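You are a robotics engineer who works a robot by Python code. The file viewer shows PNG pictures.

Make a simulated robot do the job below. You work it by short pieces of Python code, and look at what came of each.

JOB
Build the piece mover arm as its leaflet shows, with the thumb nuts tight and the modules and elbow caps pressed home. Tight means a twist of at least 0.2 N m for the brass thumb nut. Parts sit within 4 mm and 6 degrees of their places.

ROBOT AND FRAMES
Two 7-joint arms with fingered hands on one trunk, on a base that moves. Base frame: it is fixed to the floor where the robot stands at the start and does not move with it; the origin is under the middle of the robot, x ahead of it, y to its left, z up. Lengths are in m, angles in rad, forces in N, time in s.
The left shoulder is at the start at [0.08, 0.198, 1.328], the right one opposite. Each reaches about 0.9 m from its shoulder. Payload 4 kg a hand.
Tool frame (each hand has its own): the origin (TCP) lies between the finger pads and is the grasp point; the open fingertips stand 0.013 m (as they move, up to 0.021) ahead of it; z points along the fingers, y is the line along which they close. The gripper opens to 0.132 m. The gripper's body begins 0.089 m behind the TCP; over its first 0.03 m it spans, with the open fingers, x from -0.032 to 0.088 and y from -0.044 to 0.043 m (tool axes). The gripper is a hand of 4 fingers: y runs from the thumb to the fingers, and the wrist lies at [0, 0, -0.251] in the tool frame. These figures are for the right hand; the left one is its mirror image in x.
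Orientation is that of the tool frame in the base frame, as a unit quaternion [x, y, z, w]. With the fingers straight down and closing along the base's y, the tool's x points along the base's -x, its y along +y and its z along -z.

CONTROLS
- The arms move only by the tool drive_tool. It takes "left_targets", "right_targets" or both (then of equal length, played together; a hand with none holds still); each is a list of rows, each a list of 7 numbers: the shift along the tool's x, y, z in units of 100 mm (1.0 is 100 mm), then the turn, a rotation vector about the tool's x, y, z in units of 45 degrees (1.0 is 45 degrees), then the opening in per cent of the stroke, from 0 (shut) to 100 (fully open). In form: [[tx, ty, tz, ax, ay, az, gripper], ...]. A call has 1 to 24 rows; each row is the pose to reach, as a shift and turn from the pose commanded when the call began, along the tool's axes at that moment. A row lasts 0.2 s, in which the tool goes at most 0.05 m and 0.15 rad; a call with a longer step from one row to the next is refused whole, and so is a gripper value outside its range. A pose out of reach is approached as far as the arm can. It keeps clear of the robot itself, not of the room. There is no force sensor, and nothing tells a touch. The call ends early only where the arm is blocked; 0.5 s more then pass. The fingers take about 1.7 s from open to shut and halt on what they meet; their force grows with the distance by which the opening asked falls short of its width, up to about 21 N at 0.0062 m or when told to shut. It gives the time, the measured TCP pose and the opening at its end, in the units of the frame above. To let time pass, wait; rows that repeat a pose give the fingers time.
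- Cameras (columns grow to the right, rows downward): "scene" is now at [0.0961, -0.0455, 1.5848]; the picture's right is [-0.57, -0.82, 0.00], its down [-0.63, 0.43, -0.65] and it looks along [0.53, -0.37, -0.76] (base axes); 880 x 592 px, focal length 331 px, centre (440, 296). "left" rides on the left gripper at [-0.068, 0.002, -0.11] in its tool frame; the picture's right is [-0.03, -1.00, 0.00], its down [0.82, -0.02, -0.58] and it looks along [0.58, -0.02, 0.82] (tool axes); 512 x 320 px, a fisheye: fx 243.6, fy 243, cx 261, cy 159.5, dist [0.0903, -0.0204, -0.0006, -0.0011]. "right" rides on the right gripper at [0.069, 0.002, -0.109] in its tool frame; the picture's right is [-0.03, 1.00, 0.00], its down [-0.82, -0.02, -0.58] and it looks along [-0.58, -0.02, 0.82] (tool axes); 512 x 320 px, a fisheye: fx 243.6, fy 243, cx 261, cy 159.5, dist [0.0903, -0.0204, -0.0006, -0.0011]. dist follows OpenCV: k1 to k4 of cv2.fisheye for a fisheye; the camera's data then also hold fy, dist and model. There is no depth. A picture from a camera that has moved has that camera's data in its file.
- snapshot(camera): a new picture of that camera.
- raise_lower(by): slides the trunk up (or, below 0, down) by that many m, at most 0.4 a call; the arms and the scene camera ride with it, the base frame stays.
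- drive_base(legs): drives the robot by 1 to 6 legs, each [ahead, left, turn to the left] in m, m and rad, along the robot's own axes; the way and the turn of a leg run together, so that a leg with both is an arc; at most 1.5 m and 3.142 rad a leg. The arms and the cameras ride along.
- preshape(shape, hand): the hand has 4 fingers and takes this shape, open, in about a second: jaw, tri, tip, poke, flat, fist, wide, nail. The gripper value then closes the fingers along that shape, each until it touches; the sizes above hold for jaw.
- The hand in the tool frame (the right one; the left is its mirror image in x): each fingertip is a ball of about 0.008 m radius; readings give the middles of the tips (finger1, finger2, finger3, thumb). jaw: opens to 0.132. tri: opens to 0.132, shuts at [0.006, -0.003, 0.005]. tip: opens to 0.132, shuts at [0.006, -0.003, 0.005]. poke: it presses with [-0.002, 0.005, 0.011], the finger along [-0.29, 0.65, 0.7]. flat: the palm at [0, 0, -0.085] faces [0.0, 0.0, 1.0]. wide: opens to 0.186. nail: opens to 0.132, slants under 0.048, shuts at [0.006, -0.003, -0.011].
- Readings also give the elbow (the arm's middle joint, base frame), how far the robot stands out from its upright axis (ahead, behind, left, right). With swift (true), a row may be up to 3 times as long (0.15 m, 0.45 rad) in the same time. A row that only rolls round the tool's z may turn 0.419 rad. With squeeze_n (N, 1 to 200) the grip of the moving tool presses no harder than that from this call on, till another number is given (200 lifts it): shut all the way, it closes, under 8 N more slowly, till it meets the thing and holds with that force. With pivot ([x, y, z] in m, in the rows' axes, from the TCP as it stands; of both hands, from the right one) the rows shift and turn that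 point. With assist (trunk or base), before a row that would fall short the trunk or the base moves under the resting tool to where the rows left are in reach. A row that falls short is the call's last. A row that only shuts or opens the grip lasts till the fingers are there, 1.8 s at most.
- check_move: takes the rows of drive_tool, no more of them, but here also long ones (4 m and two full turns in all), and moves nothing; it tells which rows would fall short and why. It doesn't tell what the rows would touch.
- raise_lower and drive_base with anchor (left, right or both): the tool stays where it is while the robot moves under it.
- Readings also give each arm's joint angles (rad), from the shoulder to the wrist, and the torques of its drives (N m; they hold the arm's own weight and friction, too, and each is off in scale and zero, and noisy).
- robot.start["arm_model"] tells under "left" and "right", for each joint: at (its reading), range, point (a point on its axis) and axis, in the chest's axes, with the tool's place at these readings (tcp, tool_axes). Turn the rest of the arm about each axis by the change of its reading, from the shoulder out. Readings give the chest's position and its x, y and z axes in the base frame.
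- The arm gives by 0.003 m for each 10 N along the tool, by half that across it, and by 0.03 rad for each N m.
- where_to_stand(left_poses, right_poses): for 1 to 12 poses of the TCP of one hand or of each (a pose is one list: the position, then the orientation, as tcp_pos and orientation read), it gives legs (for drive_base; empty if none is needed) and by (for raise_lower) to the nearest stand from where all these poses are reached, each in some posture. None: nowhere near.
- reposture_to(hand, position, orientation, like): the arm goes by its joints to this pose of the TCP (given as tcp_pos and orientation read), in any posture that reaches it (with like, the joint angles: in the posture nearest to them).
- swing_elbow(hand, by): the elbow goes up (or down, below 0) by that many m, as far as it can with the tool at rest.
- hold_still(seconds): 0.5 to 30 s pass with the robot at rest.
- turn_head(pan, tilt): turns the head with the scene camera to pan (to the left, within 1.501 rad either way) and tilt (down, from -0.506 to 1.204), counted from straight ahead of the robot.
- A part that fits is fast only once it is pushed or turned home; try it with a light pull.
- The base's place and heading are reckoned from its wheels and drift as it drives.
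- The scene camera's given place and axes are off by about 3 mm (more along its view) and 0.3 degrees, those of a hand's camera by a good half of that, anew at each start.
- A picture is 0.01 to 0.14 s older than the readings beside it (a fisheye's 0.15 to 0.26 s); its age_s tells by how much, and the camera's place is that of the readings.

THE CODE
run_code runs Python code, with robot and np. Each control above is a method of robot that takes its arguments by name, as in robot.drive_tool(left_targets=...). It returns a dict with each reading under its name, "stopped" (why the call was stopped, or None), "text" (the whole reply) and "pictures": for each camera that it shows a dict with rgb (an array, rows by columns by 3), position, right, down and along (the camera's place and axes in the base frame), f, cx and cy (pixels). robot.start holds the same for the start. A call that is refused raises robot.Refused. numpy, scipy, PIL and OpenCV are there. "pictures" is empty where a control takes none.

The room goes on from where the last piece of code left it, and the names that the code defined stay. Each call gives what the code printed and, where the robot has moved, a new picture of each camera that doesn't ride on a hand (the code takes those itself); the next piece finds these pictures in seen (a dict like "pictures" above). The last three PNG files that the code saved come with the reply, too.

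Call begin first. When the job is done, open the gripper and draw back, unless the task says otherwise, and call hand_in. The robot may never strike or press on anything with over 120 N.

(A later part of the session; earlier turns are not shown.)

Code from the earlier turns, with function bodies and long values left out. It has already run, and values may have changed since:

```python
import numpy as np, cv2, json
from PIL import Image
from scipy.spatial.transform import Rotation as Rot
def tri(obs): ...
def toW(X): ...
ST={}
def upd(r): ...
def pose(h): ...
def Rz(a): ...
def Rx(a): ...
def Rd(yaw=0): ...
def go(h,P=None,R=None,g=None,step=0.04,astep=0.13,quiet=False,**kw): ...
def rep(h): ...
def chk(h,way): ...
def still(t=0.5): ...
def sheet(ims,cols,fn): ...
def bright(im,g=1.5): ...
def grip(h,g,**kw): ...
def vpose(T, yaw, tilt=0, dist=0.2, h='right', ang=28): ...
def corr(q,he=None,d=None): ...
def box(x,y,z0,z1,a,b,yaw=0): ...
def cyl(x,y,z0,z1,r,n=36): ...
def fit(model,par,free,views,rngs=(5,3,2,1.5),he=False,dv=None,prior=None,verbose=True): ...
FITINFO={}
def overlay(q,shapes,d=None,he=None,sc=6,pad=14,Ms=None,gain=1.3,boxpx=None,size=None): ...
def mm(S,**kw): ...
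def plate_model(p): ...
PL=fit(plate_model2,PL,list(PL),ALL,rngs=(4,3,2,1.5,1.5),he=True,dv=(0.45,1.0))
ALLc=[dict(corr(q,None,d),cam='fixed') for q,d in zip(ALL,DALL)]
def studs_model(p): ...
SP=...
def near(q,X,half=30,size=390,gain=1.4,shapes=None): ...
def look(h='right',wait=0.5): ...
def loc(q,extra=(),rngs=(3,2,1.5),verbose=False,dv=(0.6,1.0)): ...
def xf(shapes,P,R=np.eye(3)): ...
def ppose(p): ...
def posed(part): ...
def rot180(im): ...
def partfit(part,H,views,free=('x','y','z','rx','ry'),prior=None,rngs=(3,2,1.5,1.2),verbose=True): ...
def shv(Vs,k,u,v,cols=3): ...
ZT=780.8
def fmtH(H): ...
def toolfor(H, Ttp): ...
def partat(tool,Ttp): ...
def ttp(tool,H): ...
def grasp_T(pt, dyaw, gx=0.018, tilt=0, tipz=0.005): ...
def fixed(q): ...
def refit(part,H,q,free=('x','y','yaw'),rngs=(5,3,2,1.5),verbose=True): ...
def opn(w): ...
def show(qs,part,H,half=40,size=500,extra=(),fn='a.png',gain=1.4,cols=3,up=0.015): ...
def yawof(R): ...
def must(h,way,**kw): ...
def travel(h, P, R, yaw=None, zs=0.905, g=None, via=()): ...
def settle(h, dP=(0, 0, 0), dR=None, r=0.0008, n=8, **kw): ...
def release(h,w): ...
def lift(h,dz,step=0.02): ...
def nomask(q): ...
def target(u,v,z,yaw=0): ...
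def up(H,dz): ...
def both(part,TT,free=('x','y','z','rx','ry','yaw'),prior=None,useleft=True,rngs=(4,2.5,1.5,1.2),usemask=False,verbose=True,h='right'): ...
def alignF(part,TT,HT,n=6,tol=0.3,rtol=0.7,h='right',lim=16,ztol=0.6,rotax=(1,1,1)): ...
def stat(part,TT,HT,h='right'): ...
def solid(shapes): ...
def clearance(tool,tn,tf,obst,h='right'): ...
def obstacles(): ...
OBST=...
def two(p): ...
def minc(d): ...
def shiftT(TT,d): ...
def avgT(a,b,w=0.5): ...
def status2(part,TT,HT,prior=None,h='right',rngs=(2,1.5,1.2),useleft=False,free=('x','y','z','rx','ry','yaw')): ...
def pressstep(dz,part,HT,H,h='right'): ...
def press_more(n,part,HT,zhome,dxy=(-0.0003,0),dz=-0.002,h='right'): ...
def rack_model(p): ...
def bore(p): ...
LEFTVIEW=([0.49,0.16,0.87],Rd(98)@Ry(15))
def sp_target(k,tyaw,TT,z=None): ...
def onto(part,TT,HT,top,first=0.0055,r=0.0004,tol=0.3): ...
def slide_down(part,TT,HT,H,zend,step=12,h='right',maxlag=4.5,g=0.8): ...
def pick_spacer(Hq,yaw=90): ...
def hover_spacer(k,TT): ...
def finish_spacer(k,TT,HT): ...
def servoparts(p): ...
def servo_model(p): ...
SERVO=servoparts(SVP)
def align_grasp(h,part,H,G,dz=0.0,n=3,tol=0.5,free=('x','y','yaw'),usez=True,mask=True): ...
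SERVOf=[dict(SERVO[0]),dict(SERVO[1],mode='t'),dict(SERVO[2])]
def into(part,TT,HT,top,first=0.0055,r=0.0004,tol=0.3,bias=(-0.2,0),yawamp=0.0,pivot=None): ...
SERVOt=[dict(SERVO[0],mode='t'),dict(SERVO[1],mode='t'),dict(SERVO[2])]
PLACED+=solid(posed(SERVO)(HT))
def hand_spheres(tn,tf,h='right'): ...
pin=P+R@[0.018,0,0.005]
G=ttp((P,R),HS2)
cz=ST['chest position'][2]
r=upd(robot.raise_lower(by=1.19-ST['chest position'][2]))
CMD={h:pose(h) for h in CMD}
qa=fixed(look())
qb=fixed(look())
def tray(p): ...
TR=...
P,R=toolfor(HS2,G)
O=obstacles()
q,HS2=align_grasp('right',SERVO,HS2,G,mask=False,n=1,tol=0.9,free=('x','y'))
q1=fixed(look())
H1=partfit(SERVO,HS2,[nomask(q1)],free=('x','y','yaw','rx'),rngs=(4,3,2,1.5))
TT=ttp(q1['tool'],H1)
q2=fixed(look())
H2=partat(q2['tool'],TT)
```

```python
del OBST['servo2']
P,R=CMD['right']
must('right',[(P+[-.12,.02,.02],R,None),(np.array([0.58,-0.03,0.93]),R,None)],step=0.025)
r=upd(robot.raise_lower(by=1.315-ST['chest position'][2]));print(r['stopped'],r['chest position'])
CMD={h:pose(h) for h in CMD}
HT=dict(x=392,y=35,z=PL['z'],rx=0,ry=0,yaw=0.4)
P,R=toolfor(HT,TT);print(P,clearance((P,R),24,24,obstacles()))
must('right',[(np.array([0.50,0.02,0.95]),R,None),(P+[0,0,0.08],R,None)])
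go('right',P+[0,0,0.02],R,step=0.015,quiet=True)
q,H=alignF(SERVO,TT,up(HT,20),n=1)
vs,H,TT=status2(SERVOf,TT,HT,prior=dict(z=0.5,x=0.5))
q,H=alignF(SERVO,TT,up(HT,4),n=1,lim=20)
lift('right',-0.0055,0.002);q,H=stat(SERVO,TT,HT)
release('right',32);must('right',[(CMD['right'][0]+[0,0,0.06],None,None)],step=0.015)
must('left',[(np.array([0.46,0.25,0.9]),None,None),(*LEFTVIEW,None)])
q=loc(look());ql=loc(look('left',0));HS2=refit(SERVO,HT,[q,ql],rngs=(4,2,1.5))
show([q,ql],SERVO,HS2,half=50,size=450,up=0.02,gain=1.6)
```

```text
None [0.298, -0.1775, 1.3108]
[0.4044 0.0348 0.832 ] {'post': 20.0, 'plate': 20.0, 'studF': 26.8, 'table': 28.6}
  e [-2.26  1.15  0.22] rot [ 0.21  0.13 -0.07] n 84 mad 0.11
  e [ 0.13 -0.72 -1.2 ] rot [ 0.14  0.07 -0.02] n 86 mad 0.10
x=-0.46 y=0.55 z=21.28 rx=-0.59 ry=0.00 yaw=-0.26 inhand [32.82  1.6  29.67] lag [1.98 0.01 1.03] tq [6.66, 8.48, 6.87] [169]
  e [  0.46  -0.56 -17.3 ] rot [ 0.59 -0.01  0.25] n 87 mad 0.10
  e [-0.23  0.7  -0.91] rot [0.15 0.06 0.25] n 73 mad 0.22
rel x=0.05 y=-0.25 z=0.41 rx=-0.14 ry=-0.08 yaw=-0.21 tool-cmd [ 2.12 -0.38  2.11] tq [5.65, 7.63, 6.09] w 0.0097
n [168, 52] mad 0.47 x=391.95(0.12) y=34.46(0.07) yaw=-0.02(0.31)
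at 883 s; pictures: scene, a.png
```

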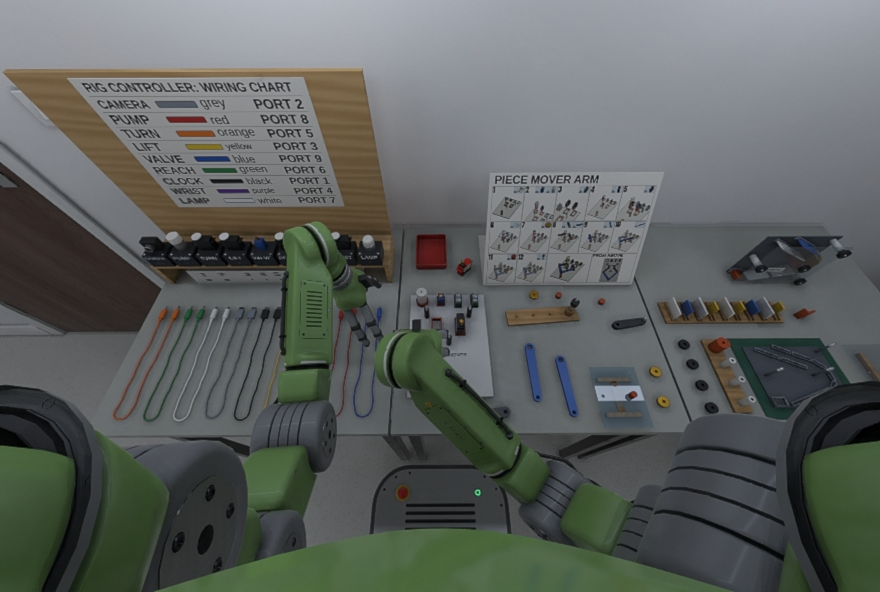

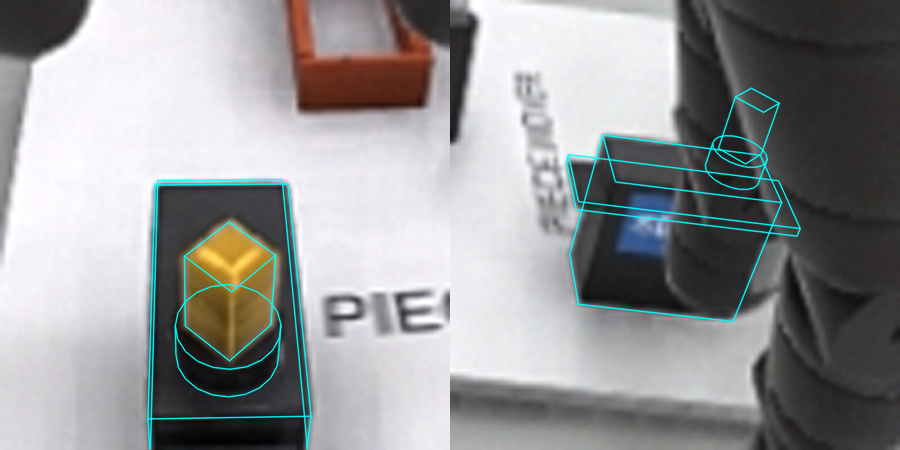

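```python
G=grasp_T([-0.0007,0,0.0285],0,0.0,0);P,R=toolfor(HS2,G)
grip('right',opn(34));must('right',[(P+[0,0,0.07],R,None)]);go('right',P+[0,0,-0.001],R,step=0.012,quiet=True)
def goto_grasp(h,H,G,n=4,tol=0.5,extra=()):
    Pt,Rt=toolfor(H,G)
    for i in range(n+1):
        q=loc(look(h),extra);P,R=q['tool'];e=Pt-P;print('  e',np.round(e*1000,2),q['n'])
        if np.linalg.norm(e)>0.008: raise RuntimeError('far')
        if (np.abs(e[:2]).max()*1000<tol and abs(e[2])<0.001) or i==n: break
        settle(h,e*[0.7,0.7,0.6])
    return q
q=goto_grasp('right',HS2,G,extra=posed(SERVO)(HS2));_=refit(SERVO,HS2,nomask(q),rngs=(1.5,1.2))
assert abs(_['x']-HS2['x'])<1.2 and abs(_['y']-HS2['y'])<1.2
grip('right',0,squeeze_n=7);grip('right',0,squeeze_n=12);still(0.5);print(ST['right_grip_width'],np.array(ST['right_fingertips'])*1000)
q1=loc(look());H1=partfit(SERVO,HS2,[nomask(q1)],free=('x','y','yaw'),rngs=(3,2,1.5));TT=ttp(q1['tool'],H1);print(TT[0],G[0])
lift('right',0.01,0.004)
HT=target(0,30,PL['z'])
P,R=toolfor(up(HT,PL['sh']+12),TT);print(P,yawof(R),clearance(toolfor(HT,TT),17,17,obstacles()),clearance(toolfor(HT,TT),21,21,obstacles()))
travel('right',P+[0,0,0.05],R,zs=0.90)
q,H=alignF(SERVO,TT,up(HT,PL['sh']+62),n=1,lim=8)
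go('right',CMD['right'][0]+[0,0,-0.05],step=0.012,quiet=True)
vs,H,TT2=status2(SERVOf,TT,HT,useleft=True,rngs=(2.5,1.5,1.2),prior=dict(z=0.6,rx=1.5,ry=1.5))
sheet([rot180(near(v,ppose(H)[0]+[0,0,.015],hf,600,2.0,posed(SERVO)(H)+plate_model(PL)[4:5])) for v,hf in zip(vs,(70,45))],2,'a.png')
```

```text
e [-3.1   0.3   0.23] 225
  e [-0.31  0.21  0.89] 248
n [185] mad 0.44 x=392.16(0.07) y=34.54(0.06) yaw=0.09(0.25)
0.0178 [[ 17.8  14.4   4.4]
 [-17.9  14.2   4.7]
 [-17.5 -14.7   4.4]
 [ 17.2 -16.4   4.7]]
n [151] mad 0.42 x=392.53(0.07) y=34.24(0.09) yaw=0.27(0.44)
[-0.0008 -0.      0.0324] [-0.0007  0.      0.0335]
[0.488  0.0036 0.8475] -0.07923095597991144 {'spL': 1.0, 'studL': 4.8, 'ssockL': 6.2, 'servoR': 9.1} {'spL': 1.4, 'studL': 5.3, 'servoR': 5.4, 'ssockL': 7.6}
  e [-2.66  0.68 -0.54] rot [-0.1   0.08  0.19] n 68 mad 0.16
  e [-0.05 -0.24  1.21] rot [-0.12  0.05  0.13] n 77 mad 0.17
x=-1.41 y=-0.56 z=25.91 rx=0.03 ry=0.07 yaw=-0.19 inhand [-0.09  0.01 31.68] lag [ 1.85 -1.11 -0.07] tq [12.32, 10.83, 6.44] [93, 35]
at 901 s; pictures: scene, a.png
```

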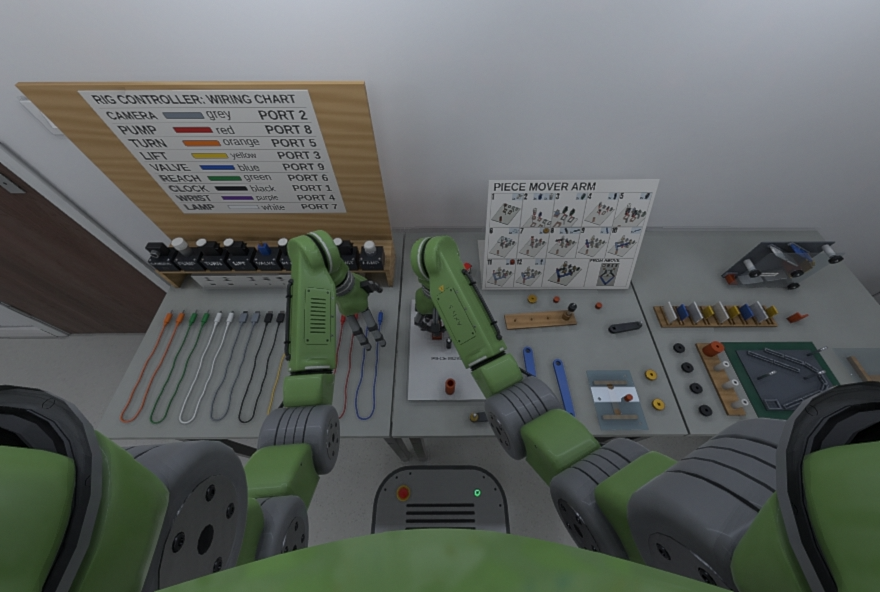

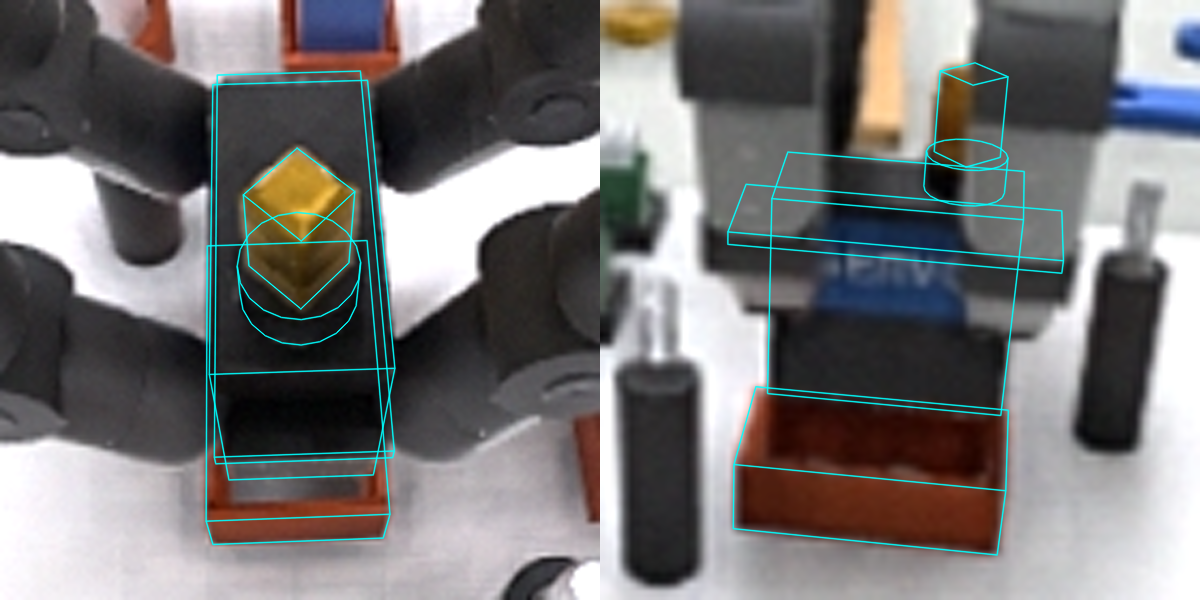

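```python
TT=avgT(TT,TT2,0.7)
q,H=into(SERVO,TT,HT,PL['sh'],first=0.006,yawamp=0.6,bias=(0,0))
ok=H['z']-HT['z']<11
if ok: q,H,ok=slide_down(SERVO,TT,HT,H,-0.3,step=5.5,g=0.5)
if ok:
    release('right',27);lift('right',0.055,0.012)
    q=loc(look(),posed(SERVO)(HT));ql=loc(look('left',0),posed(SERVO)(HT))
    H=partfit(SERVOt,HT,[nomask(q),ql],free=('x','y','z','yaw'),prior=dict(z=3),rngs=(2,1.5,1.2));print(fmtH(HT))
    PLACED+=solid(posed(SERVO)(HT));OBST['servoL']=posed(SERVO)(HT);HSL=HT
else: ql=loc(look('left',0),posed(SERVO)(H))
show([q,ql],SERVO,H,half=45,size=450,up=0.03,gain=1.8)
```

```text
e [ 1.23  0.58 -6.17] rot [-0.04 -0.04  0.18] n 78 mad 0.16
  e [-0.64 -0.15  0.09] rot [-0.1  -0.01  0.2 ] n 71 mad 0.18
  e [-0.63 -0.13 -3.94] rot [-0.09 -0.01  0.19] n 96 mad 0.18
  e [ 0.04  0.4  -0.13] rot [-0.1  -0.04  0.2 ] n 87 mad 0.18
  e [-0.71  0.27 -0.72] rot [-0.08  0.01  0.2 ] n 97 mad 0.14
  e [ 0.19 -0.46 -0.12] rot [-0.04 -0.05  0.16] n 81 mad 0.16
  e [ 0.28 -0.15  0.49] rot [-0.08 -0.06  0.2 ] n 83 mad 0.20
free tq [12.71, 11.06, 6.49] lag [ 2.37 -0.88 -0.35]
rel x=-0.41 y=-0.06 z=8.77 rx=-0.28 ry=-0.01 yaw=-0.04 tool-cmd [ 2.21 -0.88 -0.72] tq [12.5, 10.66, 6.63] w 0.0172
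rel x=-0.27 y=-0.23 z=3.26 rx=-0.25 ry=-0.03 yaw=-0.01 tool-cmd [ 2.13 -1.1  -0.73] tq [12.72, 10.65, 6.48] w 0.0172
rel x=0.44 y=-0.20 z=0.27 rx=-0.28 ry=0.03 yaw=-0.03 tool-cmd [ 2.73 -1.17 -0.16] tq [12.84, 11.27, 6.54] w 0.0172
n [101, 40] mad 0.38 x=488.98(0.17) y=3.66(0.09) z=789.58(0.35) yaw=0.58(0.44)
x=488.90 y=3.61 z=789.45 rx=0.00 ry=0.00 yaw=0.41
at 925 s; pictures: scene, a.png
```

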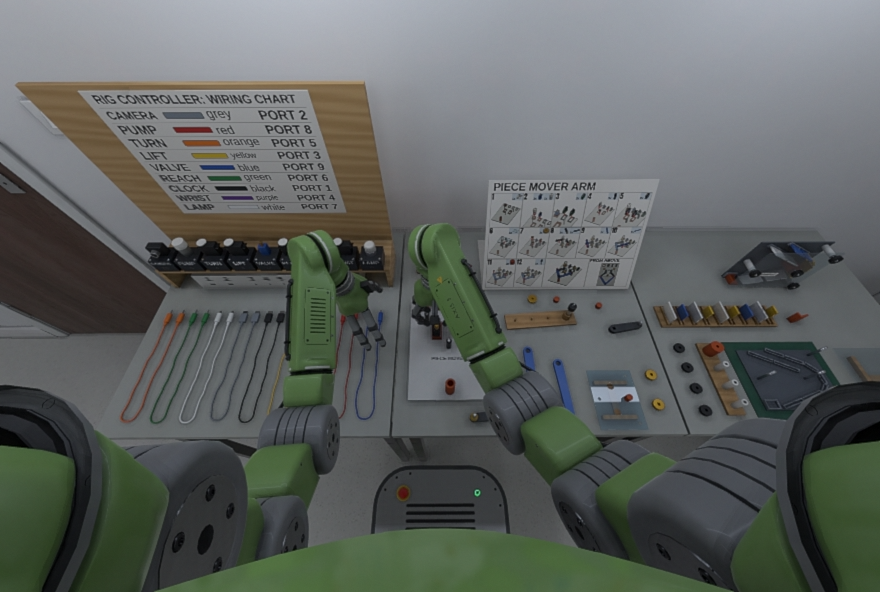

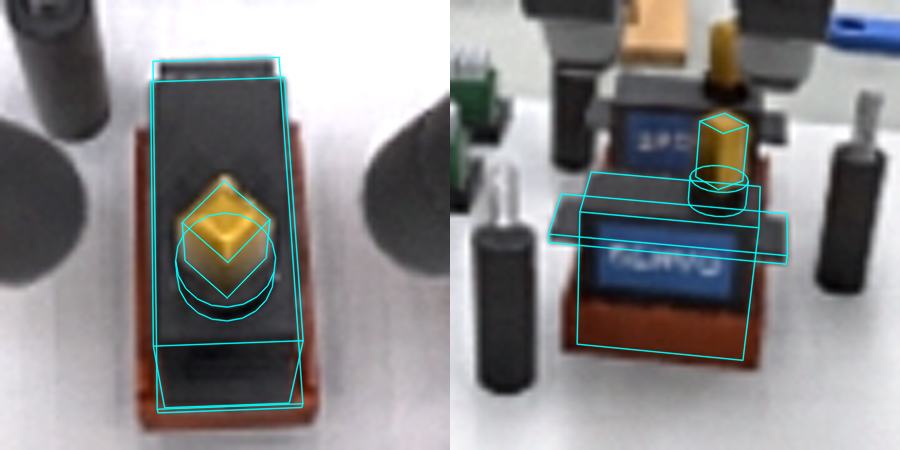

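```python
lift('right',0.025);grip('right',100)
must('right',[(np.array([0.46,-0.2,0.91]),Rd(20),None),(np.array([0.44,-0.42,0.90]),Rd(40),None)])
DV=[]
for T,yaw,tilt,d in [([0.335,-0.43,0.795],20,0,0.21),([0.32,-0.43,0.795],90,15,0.21),([0.32,-0.43,0.795],135,0,0.21),([0.32,-0.43,0.795],180,0,0.21),([0.32,-0.44,0.795],180,20,0.2),([0.32,-0.44,0.795],90,0,0.19),([0.32,-0.43,0.795],0,15,0.21),([0.32,-0.44,0.795],-60,0,0.21)]:
    P,R=vpose(T,yaw,tilt,d);P[2]=max(P[2],0.855)
    try: travel('right',P,R,yaw=yaw,zs=0.86);DV.append(look());print(yaw,tilt,ST['right_joint angles'])
    except RuntimeError as e: print(e)
sheet([bright(Image.fromarray(q['rgb']),1.2) for q in DV],3,'a.png')
```

```text
20 0 [0.803, -0.546, 1.093, 1.328, 2.248, 2.386, -0.476]
90 15 [0.613, -0.721, 1.185, 1.37, 2.236, 2.059, -1.344]
135 0 [0.747, -0.538, 1.325, 0.981, 2.361, 2.206, -2.309]
180 0 [0.689, -0.621, 1.433, 0.922, 2.398, 2.147, -3.005]
SKIP [array([ 0.321, -0.438,  0.866])] right hand would fall short: row 1 (row 1: the arm would meet the robot's body; short by 0.025 m and 0.279 rad; another posture of the arm reaches the last pose; with assist the robot looks for a place from which the rows are in reach)
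unreachable
90 0 [0.812, -0.499, 1.168, 1.115, 2.353, 2.225, -1.604]
0 15 [0.66, -0.393, 1.117, 1.101, 1.791, 2.733, -0.328]
-60 0 [0.752, -0.335, 0.583, 1.772, 1.984, 2.71, 0.707]
at 954 s; pictures: scene, a.png
```

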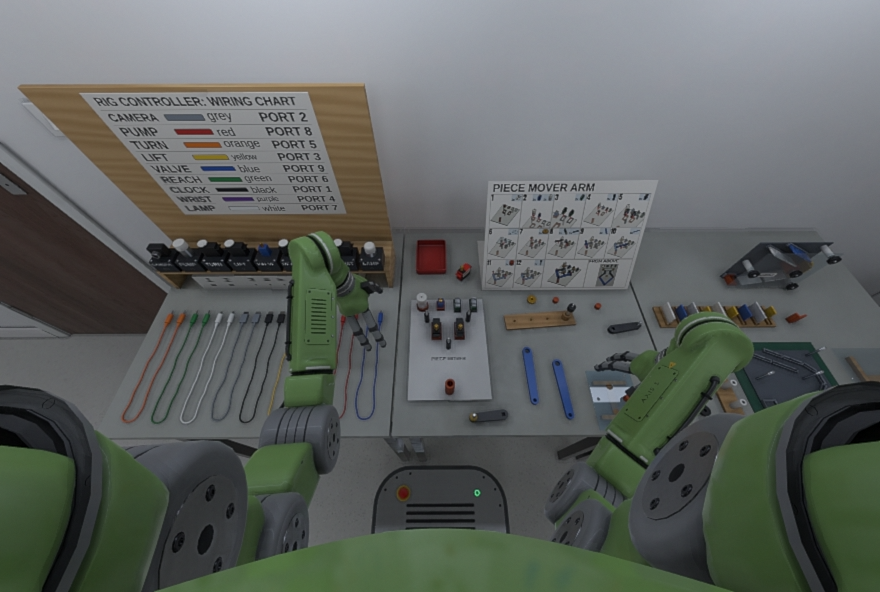

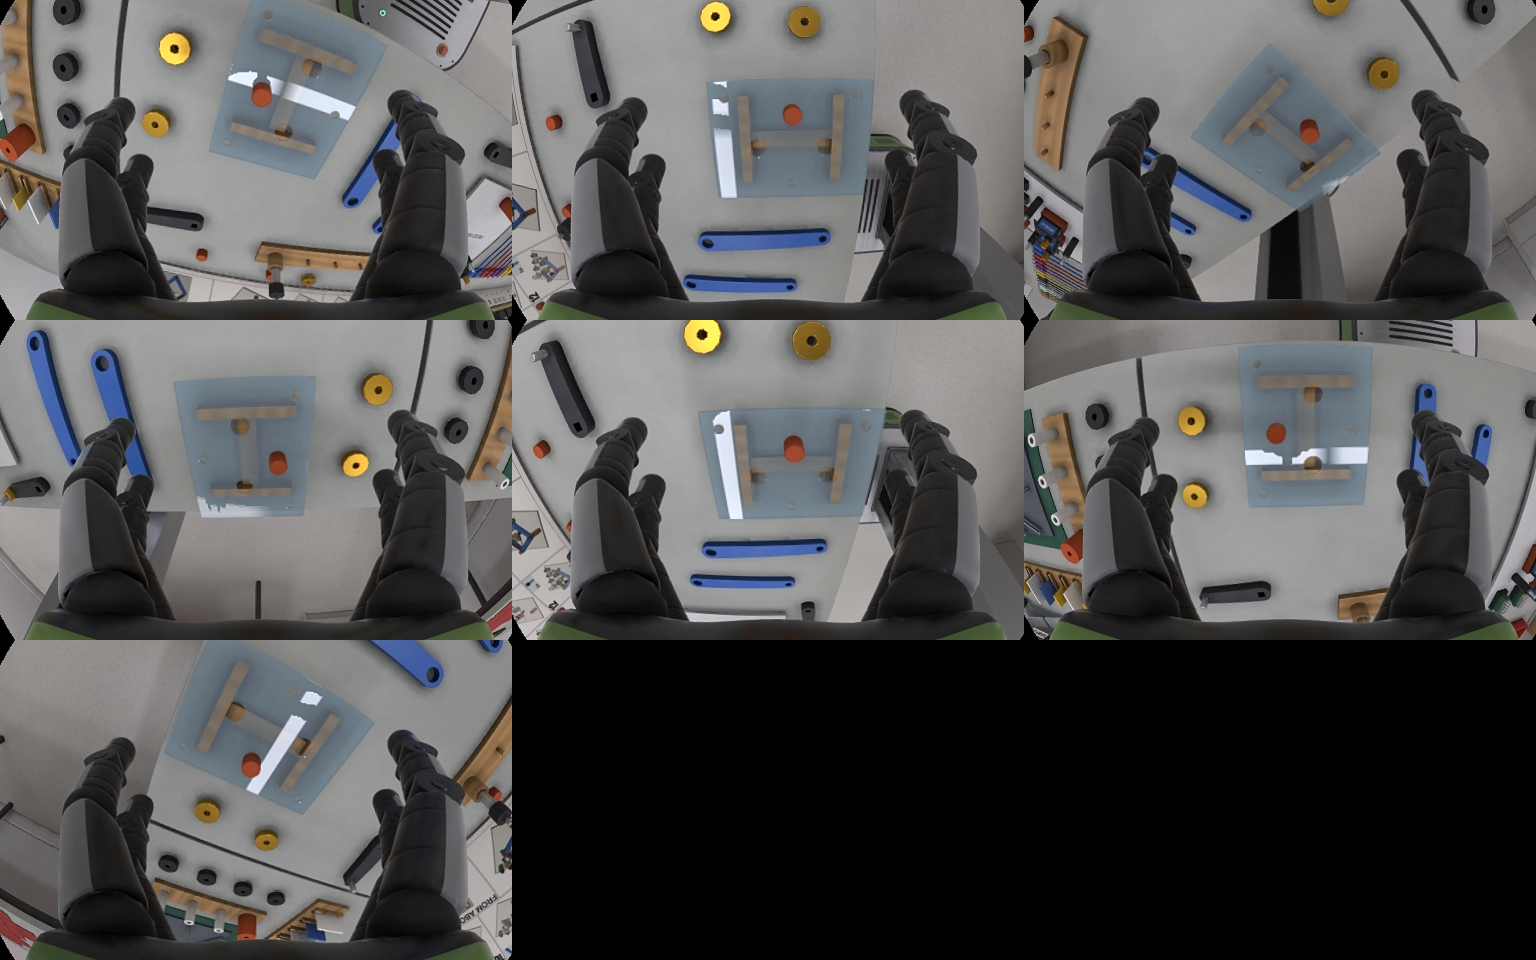

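```python
cA=tri([shv(DV,0,210,151),shv(DV,1,707,82),shv(DV,2,1270,44),shv(DV,3,315,376),shv(DV,4,699,411),shv(DV,6,302,815)]);cB=tri([shv(DV,0,317,179),shv(DV,1,721,197),shv(DV,2,1191,135),shv(DV,3,175,381),shv(DV,6,374,722)])
cC=tri([shv(DV,1,875,81),shv(DV,2,1379,152),shv(DV,3,304,516),shv(DV,4,885,409),shv(DV,6,164,752)]);kn=tri([shv(DV,0,261,97),shv(DV,1,792,115),shv(DV,2,1310,134),shv(DV,3,279,467),shv(DV,4,793,452)])
n1=tri([shv(DV,0,155,125),shv(DV,1,715,17),shv(DV,3,378,390),shv(DV,5,1195,496)]);n2=tri([shv(DV,0,174,49),shv(DV,1,804,22),shv(DV,3,356,465),shv(DV,5,1191,421)])
for a in(cA,cB,cC,kn,n1,n2): print(a)
def deckparts(p):
    t=p['t'];L=[mm(box(p['u'],0,0,t,p['a'],p['b']),feat='blue',thr=3.5,mode='tb',draw='tb')]
    for u,v,r in((34,55,p['r1']),(34,-55,p['r1']),(-44,0,p['r1']),(-10,30,p['r2']),(-10,-30,p['r2'])):
        L.append(mm(cyl(u,v,t/2-.1,t/2+.1,r,16 if r<5 else 24),feat='blue',sign=-1,thr=3,mode='T'))
    L.append(mm(cyl(p['ku'],0,t,t+p['kh'],p['kr'],24),feat='orange',thr=15,mode='tbs',draw='tbsf'))
    return L
def deck_model(p): return xf(deckparts(p),np.array([p['x'],p['y'],p['z']])*1e-3,Rz(p['yaw']))+[mm(cyl(p['x'+k],p['y'+k],ZT,p['nz'],p['nr']),feat='yellow+',thr=10,mode='ts') for k in'12']
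ctr=(cB[0]+cC[0])/2*1000;d=cA[0]-cB[0];print(ctr,np.linalg.norm(d),np.linalg.norm(cA[0]-cC[0]),np.degrees(np.arctan2(d[1],d[0])))
DK=dict(x=ctr[0],y=ctr[1]-5,z=ctr[2]-3,yaw=np.degrees(np.arctan2(d[1],d[0])),t=3,u=-5,a=np.linalg.norm(d)*1000,b=np.linalg.norm(cA[0]-cC[0])*1000,r1=3.6,r2=8,ku=20,kh=14,kr=7,x1=n1[0][0]*1000,y1=n1[0][1]*1000,x2=n2[0][0]*1000,y2=n2[0][1]*1000,nz=790,nr=12.7)
DK=fit(deck_model,DK,['x','y','z','yaw','u','a','b','ku','kh','x1','y1','x2','y2'],DV,rngs=(5,4,3,2))
DK=fit(deck_model,DK,[k for k in DK],DV,rngs=(2,1.5,1.2),dv=(0.4,0.8),prior=dict(t=1));DD=FITINFO['D']
DVc=[dict(corr(q,None,d),cam='fixed',hand='right') for q,d in zip(DV,DD)]
sheet([overlay(DVc[i],deck_model(DK)[:7],size=(760,560),gain=1.5) for i in(1,3)],2,'a.png')
```

```text
(array([ 0.3776, -0.4687,  0.7944]), array([0.001 , 0.0009, 0.0007, 0.0008, 0.0009, 0.001 ]))
(array([ 0.3777, -0.3621,  0.7929]), array([0.0027, 0.002 , 0.0014, 0.0019, 0.0009]))
(array([ 0.2399, -0.4683,  0.794 ]), array([0.0024, 0.0012, 0.0015, 0.0012, 0.0001]))
(array([ 0.3093, -0.4412,  0.809 ]), array([0.0006, 0.0008, 0.0002, 0.0006, 0.0012]))
(array([ 0.3684, -0.5219,  0.7898]), array([0.0007, 0.0008, 0.0003, 0.0004]))
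(array([ 0.2971, -0.5148,  0.7895]), array([0.0005, 0.0012, 0.0005, 0.0005]))
[ 308.8011 -415.2252  793.4105] 0.10659042726938998 0.13775136647606548 -90.07087026926223
n [286, 274, 286, 300, 288, 287, 287] mad 0.48 x=308.81(0.03) y=-420.53(0.06) z=792.49(0.08) yaw=-90.06(0.04) u=-4.83(0.07) a=106.00(0.10) b=138.16(0.10) ku=20.28(0.10) kh=15.63(0.26) x1=368.61(0.10) y1=-522.43(0.11) x2=296.97(0.10) y2=-514.78(0.10)
n [290, 281, 283, 303, 290, 288, 289] mad 0.21 x=308.83(0.17) y=-420.69(0.17) z=792.54(0.32) yaw=-90.06(0.04) t=3.23(0.33) u=-4.97(0.07) a=105.75(0.16) b=137.78(0.18) r1=3.21(0.05) r2=7.57(0.05) ku=20.02(0.09) kh=15.17(0.30) kr=7.17(0.06) x1=368.25(0.20) y1=-522.04(0.21) x2=296.94(0.19) y2=-514.53(0.20) nz=791.25(0.35) nr=12.45(0.08)
at 954 s; pictures: a.png
```

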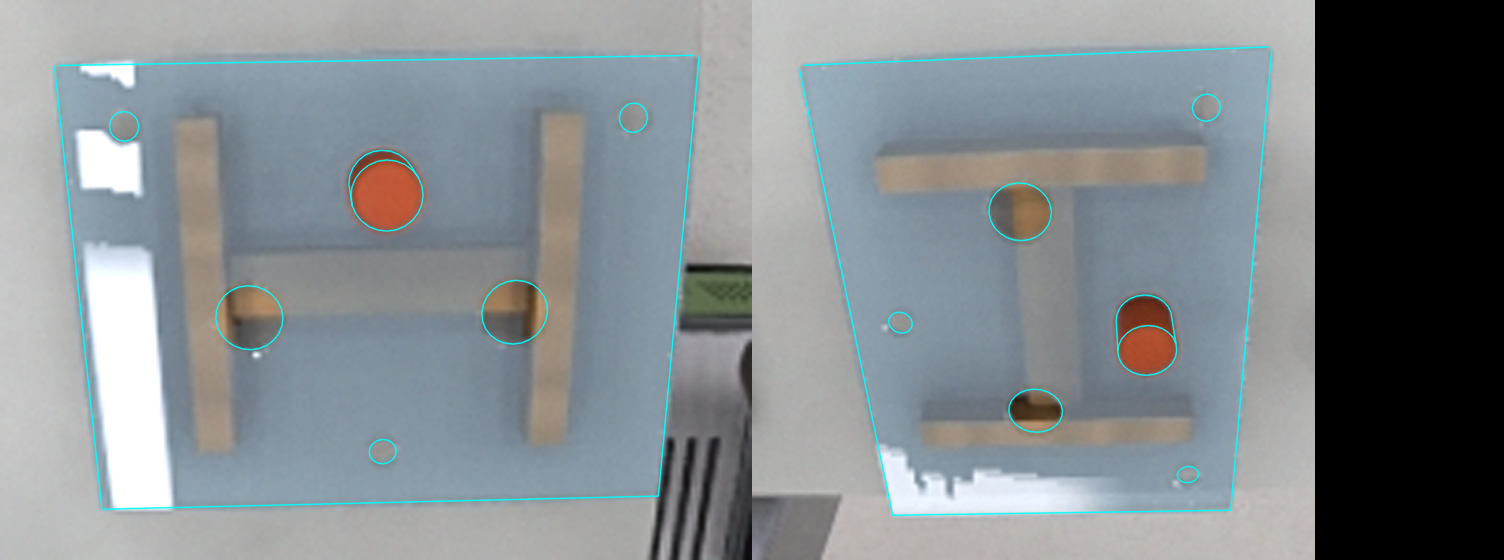

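```python
DK['r1']=3.25;DECK=deckparts(DK)
HD=dict(x=DK['x'],y=DK['y'],z=DK['z'],rx=0,ry=0,yaw=DK['yaw'])
OBST.pop('deck',None)
HT=target(0,0,PL['z']+38.0)
O=obstacles();O['deck']=posed(DECK)(HT)[:1]
for tilt in(0,-8,-14):
    G=grasp_T([0.020,0,0.0032+0.0095],90,0.018,tilt)
    print(tilt,clearance(toolfor(HT,G),13,5,O),clearance(toolfor(HT,G),19,19,O))
G=grasp_T([0.020,0,0.0032+0.0097],90,0.018,-8)
P,R=toolfor(HD,G);print(P,yawof(R))
grip('right',opn(28))
travel('right',P+[0,0,0.05],R,zs=0.86);rep('right')
print(chk('right',[(P,R,None),(P+[0,0,0.04],R,None),(np.array([0.38,-0.42,0.875]),R,None),(np.array([0.46,-0.25,0.90]),R,None)]))
q=fixed(look());HD=refit(DECK,HD,q,rngs=(3,2,1.5))
overlay(q,posed(DECK)(HD),boxpx=(60,0,460,240),sc=2.5).save('a.png')
```

```text
0 {'servoL': 1.1, 'deck': 1.5, 'studL': 8.1, 'spL': 11.1} {'servoL': -5.2, 'deck': 1.5, 'studL': 8.8, 'spL': 10.1}
-8 {'deck': 1.5, 'servoL': 4.0, 'studL': 10.3, 'spL': 14.9} {'servoL': -2.4, 'deck': 1.5, 'studL': 9.4, 'spL': 14.1}
-14 {'deck': 1.5, 'servoL': 6.5, 'studL': 12.3, 'servoR': 13.5} {'servoL': -0.1, 'deck': 1.5, 'studL': 11.1, 'servoR': 13.6}
[ 0.3259 -0.4407  0.8129] -0.05557014270125453
right P [ 0.3258 -0.442   0.8624] err mm [-0.1 -1.3 -0.5] rot deg [-0.01 -0.37  0.21] w 0.0281 q [0.841, -0.311, 0.579, 1.716, 2.34, 2.407, -0.148]
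every row is in reach
right fingertips at the last pose, as now bent (base frame): [[0.647, -0.535, 0.893], [0.68, -0.548, 0.898], [0.666, -0.588, 0.898], [0.633, -0.577, 0.893]]
n [146] mad 0.28 x=307.79(0.10) y=-420.27(0.08) yaw=-90.02(0.14)
at 959 s; pictures: scene, a.png
```

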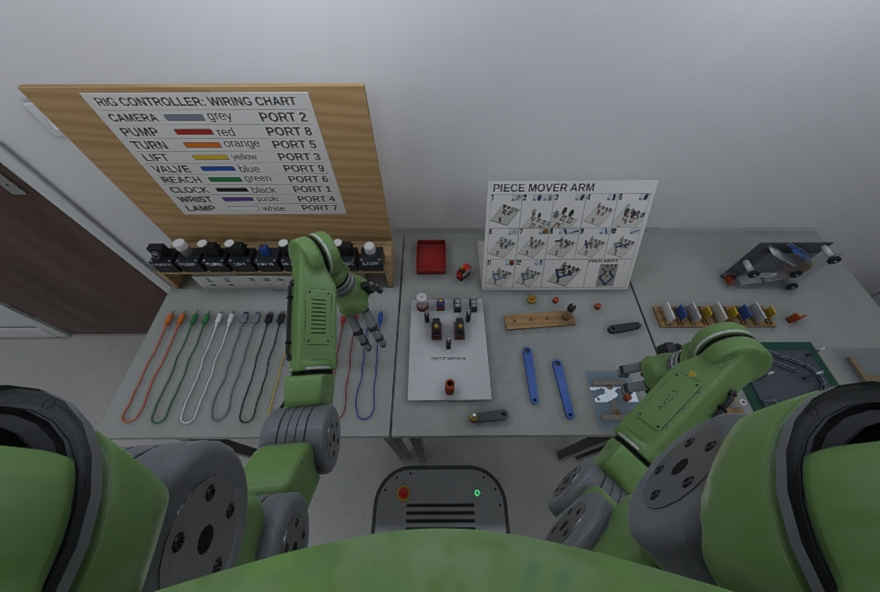

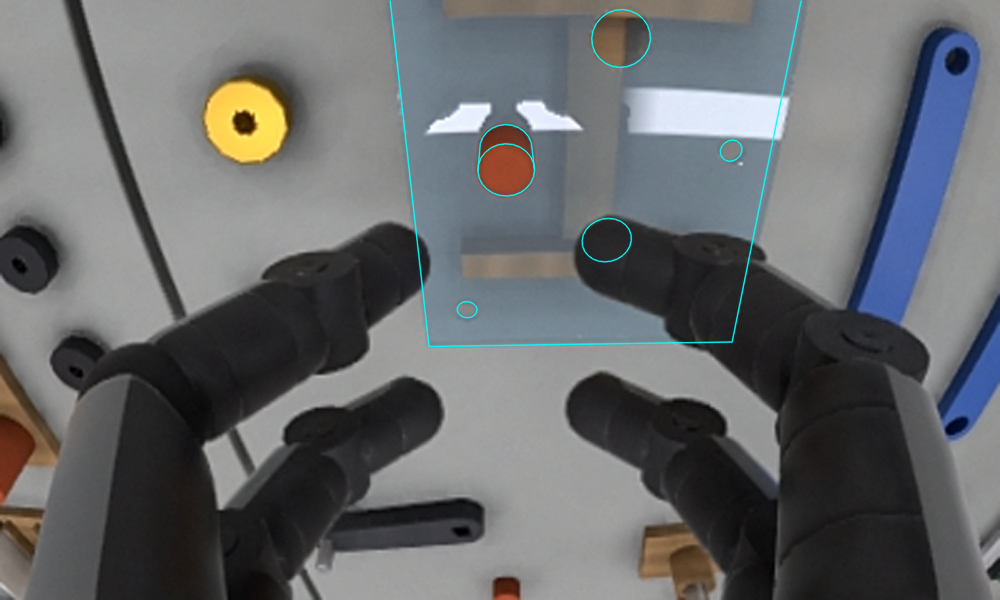

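```python
G=shiftT(grasp_T([0.020,0,0.0032+0.0095],90,0.018,-15),[0,0.5,0])
P,R=toolfor(HD,G)
must('right',[(P+[0,0,0.04],R,None),(P+[0,0,0.008],R,None)],step=0.012)
q,HD=align_grasp('right',DECK,HD,G,dz=0.008,n=2,tol=0.5)
lift('right',-0.008,0.004)
q,HD=align_grasp('right',DECK,HD,G,n=2,tol=0.5)
grip('right',0,squeeze_n=7);grip('right',0,squeeze_n=18);still(0.5);print(ST['right_grip_width'],np.array(ST['right_fingertips'])*1000)
q1=fixed(look());H1=partfit(DECK,HD,[q1],free=('x','y','z','rx','ry','yaw'),rngs=(3,2,1.5),prior=dict(z=1));TT=ttp(q1['tool'],H1);print(TT[0],G[0])
lift('right',0.006,0.002);lift('right',0.02,0.007)
q2=fixed(look());H2=partat(q2['tool'],TT);H2=partfit(DECK,H2,[q2],free=('x','y','z','rx','ry','yaw'),rngs=(6,4,2,1.5),prior=dict(z=2,rx=5,ry=5));TT=ttp(q2['tool'],H2)
sheet([overlay(qq,posed(DECK)(HH),boxpx=(110,0,460,290),sc=2.2,gain=1.5) for qq,HH in((q1,H1),(q2,H2))],2,'a.png')
```

```text
align [ 308.55 -420.63  -90.02] n 135 e [-0.07  0.99  0.02] rot [ 0.08  0.19 -0.07]
  align [ 308.71 -420.4   -89.91] n 136 e [ 0.66 -0.16  0.58] rot [0.04 0.18 0.05]
  align [ 308.8  -420.46  -89.73] n 134 e [ 0.19 -0.07 -0.36] rot [0.11 0.2  0.21]
  align [ 309.09 -420.76  -90.01] n 136 e [-0.86 -0.81 -0.85] rot [ 0.02  0.22 -0.06]
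  align [ 308.49 -421.61  -89.9 ] n 137 e [-1.02 -0.32 -0.15] rot [0.02 0.19 0.06]
  align [ 308.94 -421.35  -89.98] n 137 e [-0.28  0.52 -0.9 ] rot [ 0.09  0.24 -0.03]
0.0098 [[ 17.8   9.7   4.5]
 [-17.7   5.4   3.8]
 [-18.3  -4.8   4.1]
 [ 18.7 -15.5   4.4]]
n [87] mad 0.28 x=307.63(0.17) y=-424.27(0.09) z=792.58(0.21) rx=0.10(0.30) ry=-0.01(0.22) yaw=-89.94(0.19)
[0.0214 0.0183 0.0169] [0.0213 0.0205 0.0173]
n [95] mad 0.21 x=308.96(0.17) y=-424.05(0.09) z=817.97(0.21) rx=-0.17(0.29) ry=-0.43(0.23) yaw=-89.71(0.18)
at 978 s; pictures: scene, a.png
```

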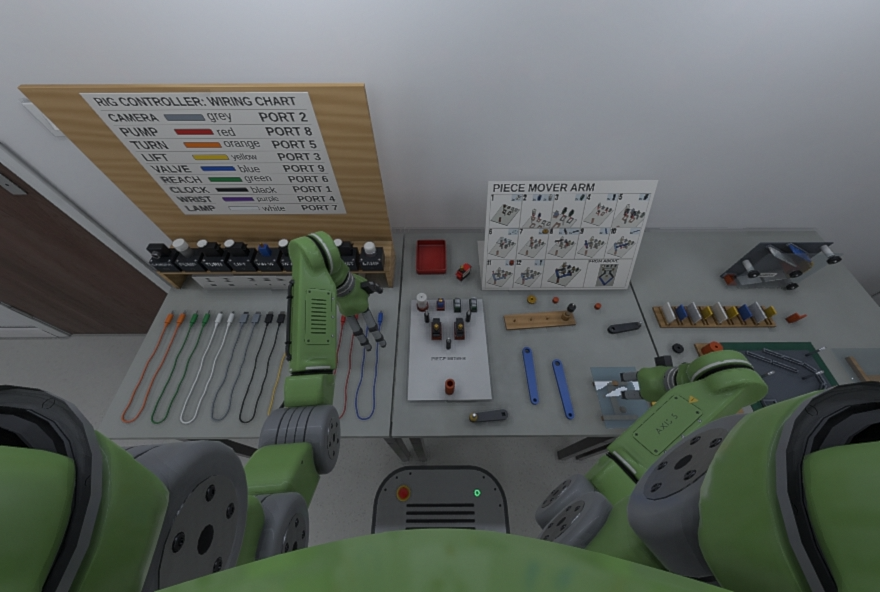

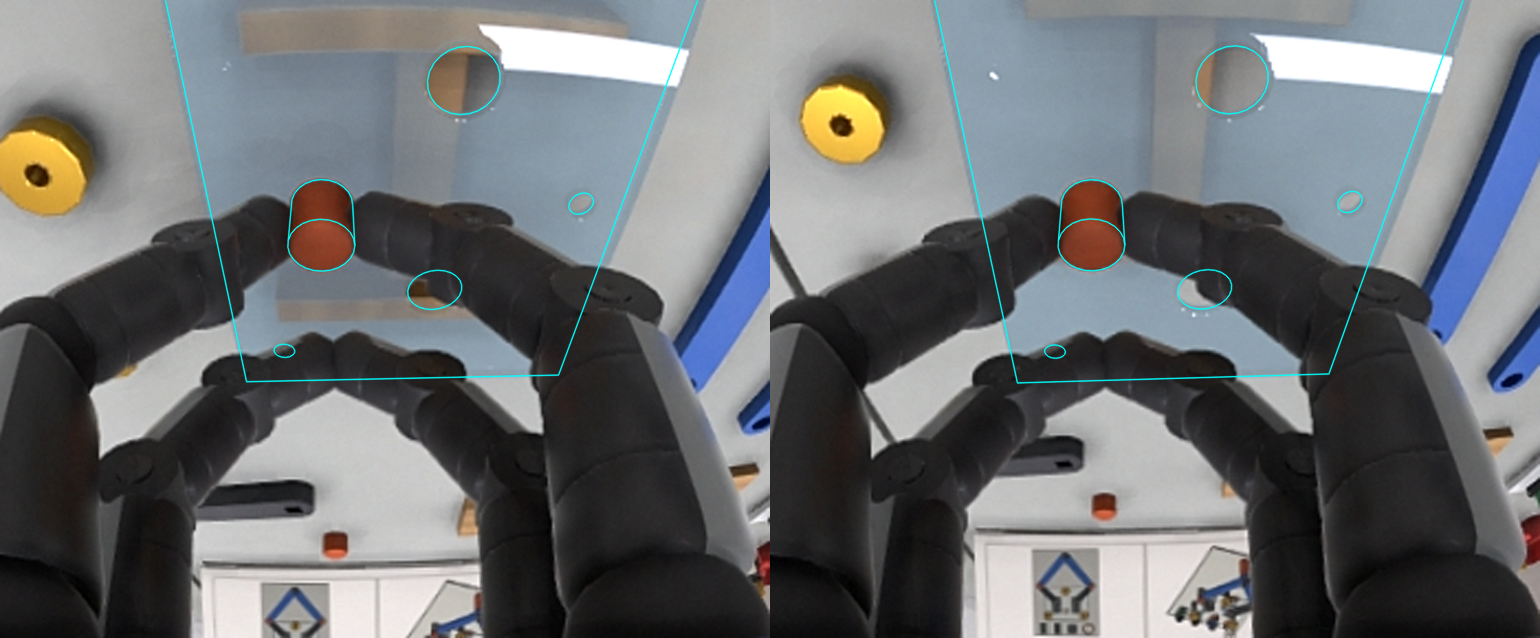

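```python
P0,R0=CMD['right']
P,R=toolfor(up(HT,38),TT);print(P,yawof(R))
must('right',[(P0+[0.02,0,0.035],R0,None),(np.array([0.39,-0.41,0.905]),R0,None),(np.array([0.44,-0.27,0.905]),Rz(45)@R0,None),(np.r_[P[:2],0.905],R,None)],step=0.025,astep=0.1)
go('right',P,R,step=0.012,quiet=True)
vs,H,TT2=status2(DECK,TT,HT,useleft=True,rngs=(4,2.5,1.5,1.2),prior=dict(z=1,rx=3,ry=3));print([(v['n'],v['mad']) for v in vs])
sheet([overlay(vs[0],posed(DECK)(H)+studs_model(SP)[:3]+plate_model(PL),boxpx=(110,0,460,290),sc=2.2,gain=1.3),rot180(overlay(vs[1],posed(DECK)(H)+studs_model(SP)[:3],boxpx=(150,160,400,300),sc=3.1,gain=1.3))],2,'a.png')
```

```text
[ 0.5073 -0.0102  0.8877] 90.14544899747054
x=2.44 y=0.61 z=37.52 rx=-0.83 ry=0.02 yaw=-1.61 inhand [21.08 18.22 17.81] lag [ 2.45  0.24 -0.16] tq [12.58, 11.02, 6.51] [96, 106]
[(110, np.float64(0.10540123832218068)), (119, np.float64(0.18092391998933408))]
at 987 s; pictures: scene, a.png
```

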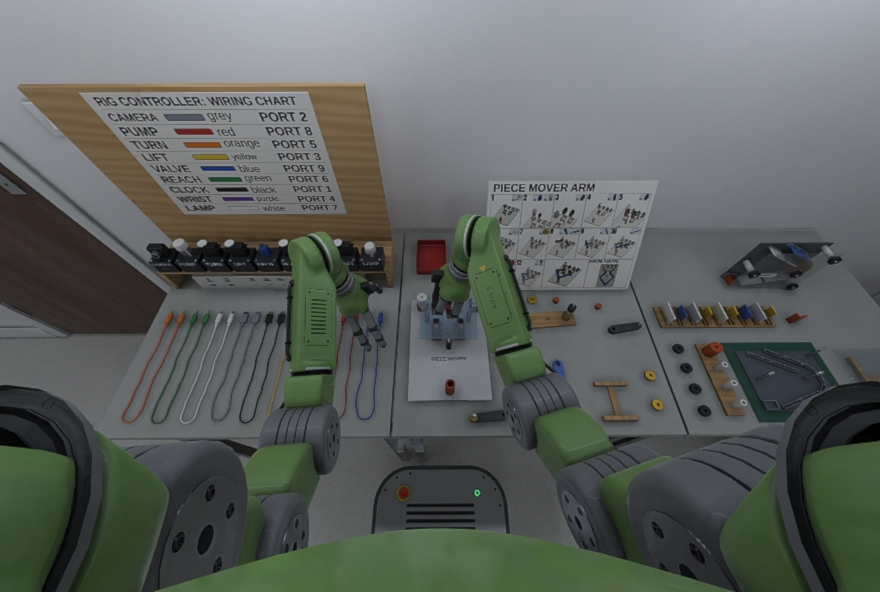

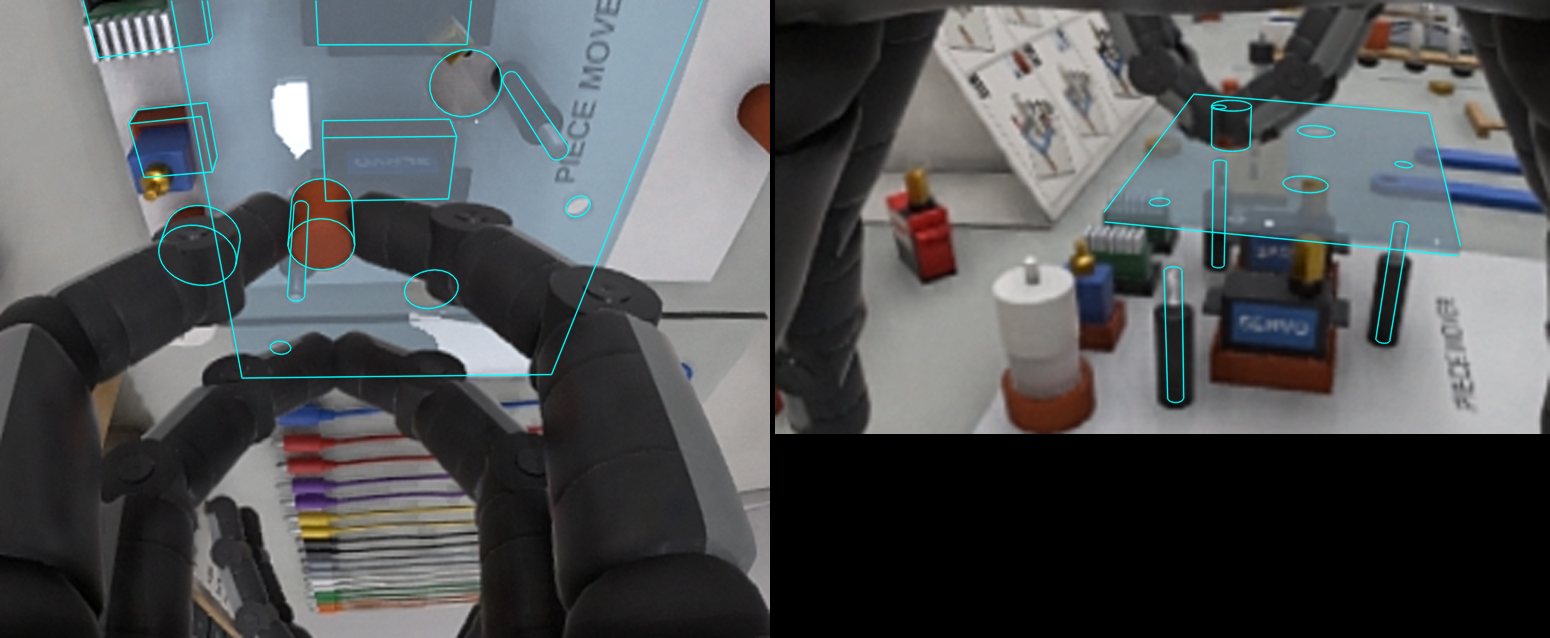

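```python
TT=TT2
def alignB(part,TT,HT,n=4,tol=0.3,rtol=(0.6,0.6,0.25),lim=25,ztol=0.8,prior=None,rngs=(2.5,1.5,1.2),useleft=True,free=('x','y','z','rx','ry','yaw'),w=1.0):
    rtol=np.array(rtol)
    for i in range(n+1):
        vs,H,T2=both(part,TT,free=free,prior=dict(dict(z=0.5,rx=1,ry=1,yaw=1,x=1,y=1),**(prior or {})),useleft=useleft,verbose=False,rngs=rngs);nn=[len(a) for a in FITINFO['rs']]
        TT=avgT(TT,T2,w) if w<1 else T2;H=partat(vs[0]['tool'],TT)
        P,R=ppose(H);Pt,Rt=ppose(HT);e=Pt-P;er=np.degrees(Rot.from_matrix(Rt@R.T).as_rotvec())
        print('  e',np.round(e*1000,2),'rot',np.round(er,2),'n',nn,[v['n'] for v in vs],'inhand',np.round(TT[0]*1000,2))
        if np.linalg.norm(e)*1000>lim: raise RuntimeError('too far')
        if (np.abs(e[:2]).max()*1000<tol and abs(e[2])*1000<ztol and (np.abs(er)<rtol).all()) or i==n: break
        g=np.where(np.abs(e)>0.0012,0.95,0.65);dP=e*g;dR=None;e2=np.where(np.abs(er)>rtol*0.7,er*0.85,0)
        if np.abs(e2).max()>0:
            dR=Rot.from_rotvec(np.radians(e2)).as_matrix();dP=dP+(np.eye(3)-dR)@(P-vs[0]['tool'][0])
        settle('right',dP,dR)
    return vs,H,TT
vs,H,TT=alignB(DECK,TT,up(HT,22),n=2,tol=0.5)
vs,H,TT=alignB(DECK,TT,up(HT,16.5),n=5)
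def deckshow(vs,H):
    sheet([overlay(vs[0],posed(DECK)(H)+studs_model(SP)[:3],boxpx=(180,0,420,190),sc=3.2,gain=1.4),rot180(overlay(vs[1],posed(DECK)(H)+studs_model(SP)[:3],boxpx=(160,170,340,280),sc=4.3,gain=1.3))],2,'a.png')
deckshow(vs,H)
```

```text
e [ -2.51  -0.61 -15.54] rot [0.47 0.34 0.61] n [91, 100] [113, 116] inhand [21.1  18.17 17.8 ]
  e [-0.39 -0.16 -0.66] rot [-0.71  0.36 -1.09] n [95, 91] [110, 104] inhand [21.06 18.09 17.88]
  e [-0.69  0.27  0.68] rot [ 0.04  0.34 -0.49] n [92, 93] [124, 104] inhand [21.13 18.13 17.76]
  e [-0.68  0.29 -4.83] rot [-0.03  0.33 -0.44] n [90, 98] [113, 104] inhand [21.09 18.11 17.75]
  e [ 0.99  0.34 -1.41] rot [0.98 0.07 1.98] n [96, 107] [139, 104] inhand [21.08 18.2  17.87]
  e [-0.02  0.6  -0.5 ] rot [ 0.34 -0.11  0.71] n [99, 108] [137, 102] inhand [20.98 18.24 17.77]
  e [0.17 0.16 0.69] rot [-0.7   0.69 -0.82] n [90, 117] [127, 101] inhand [20.82 18.22 17.76]
  e [-0.4  -0.18  0.05] rot [ 0.17  0.05 -0.69] n [98, 110] [137, 101] inhand [20.99 18.12 17.8 ]
  e [0.75 0.22 0.62] rot [-0.24  0.23 -0.35] n [93, 111] [142, 102] inhand [21.   18.22 17.75]
at 1005 s; pictures: scene, a.png
```

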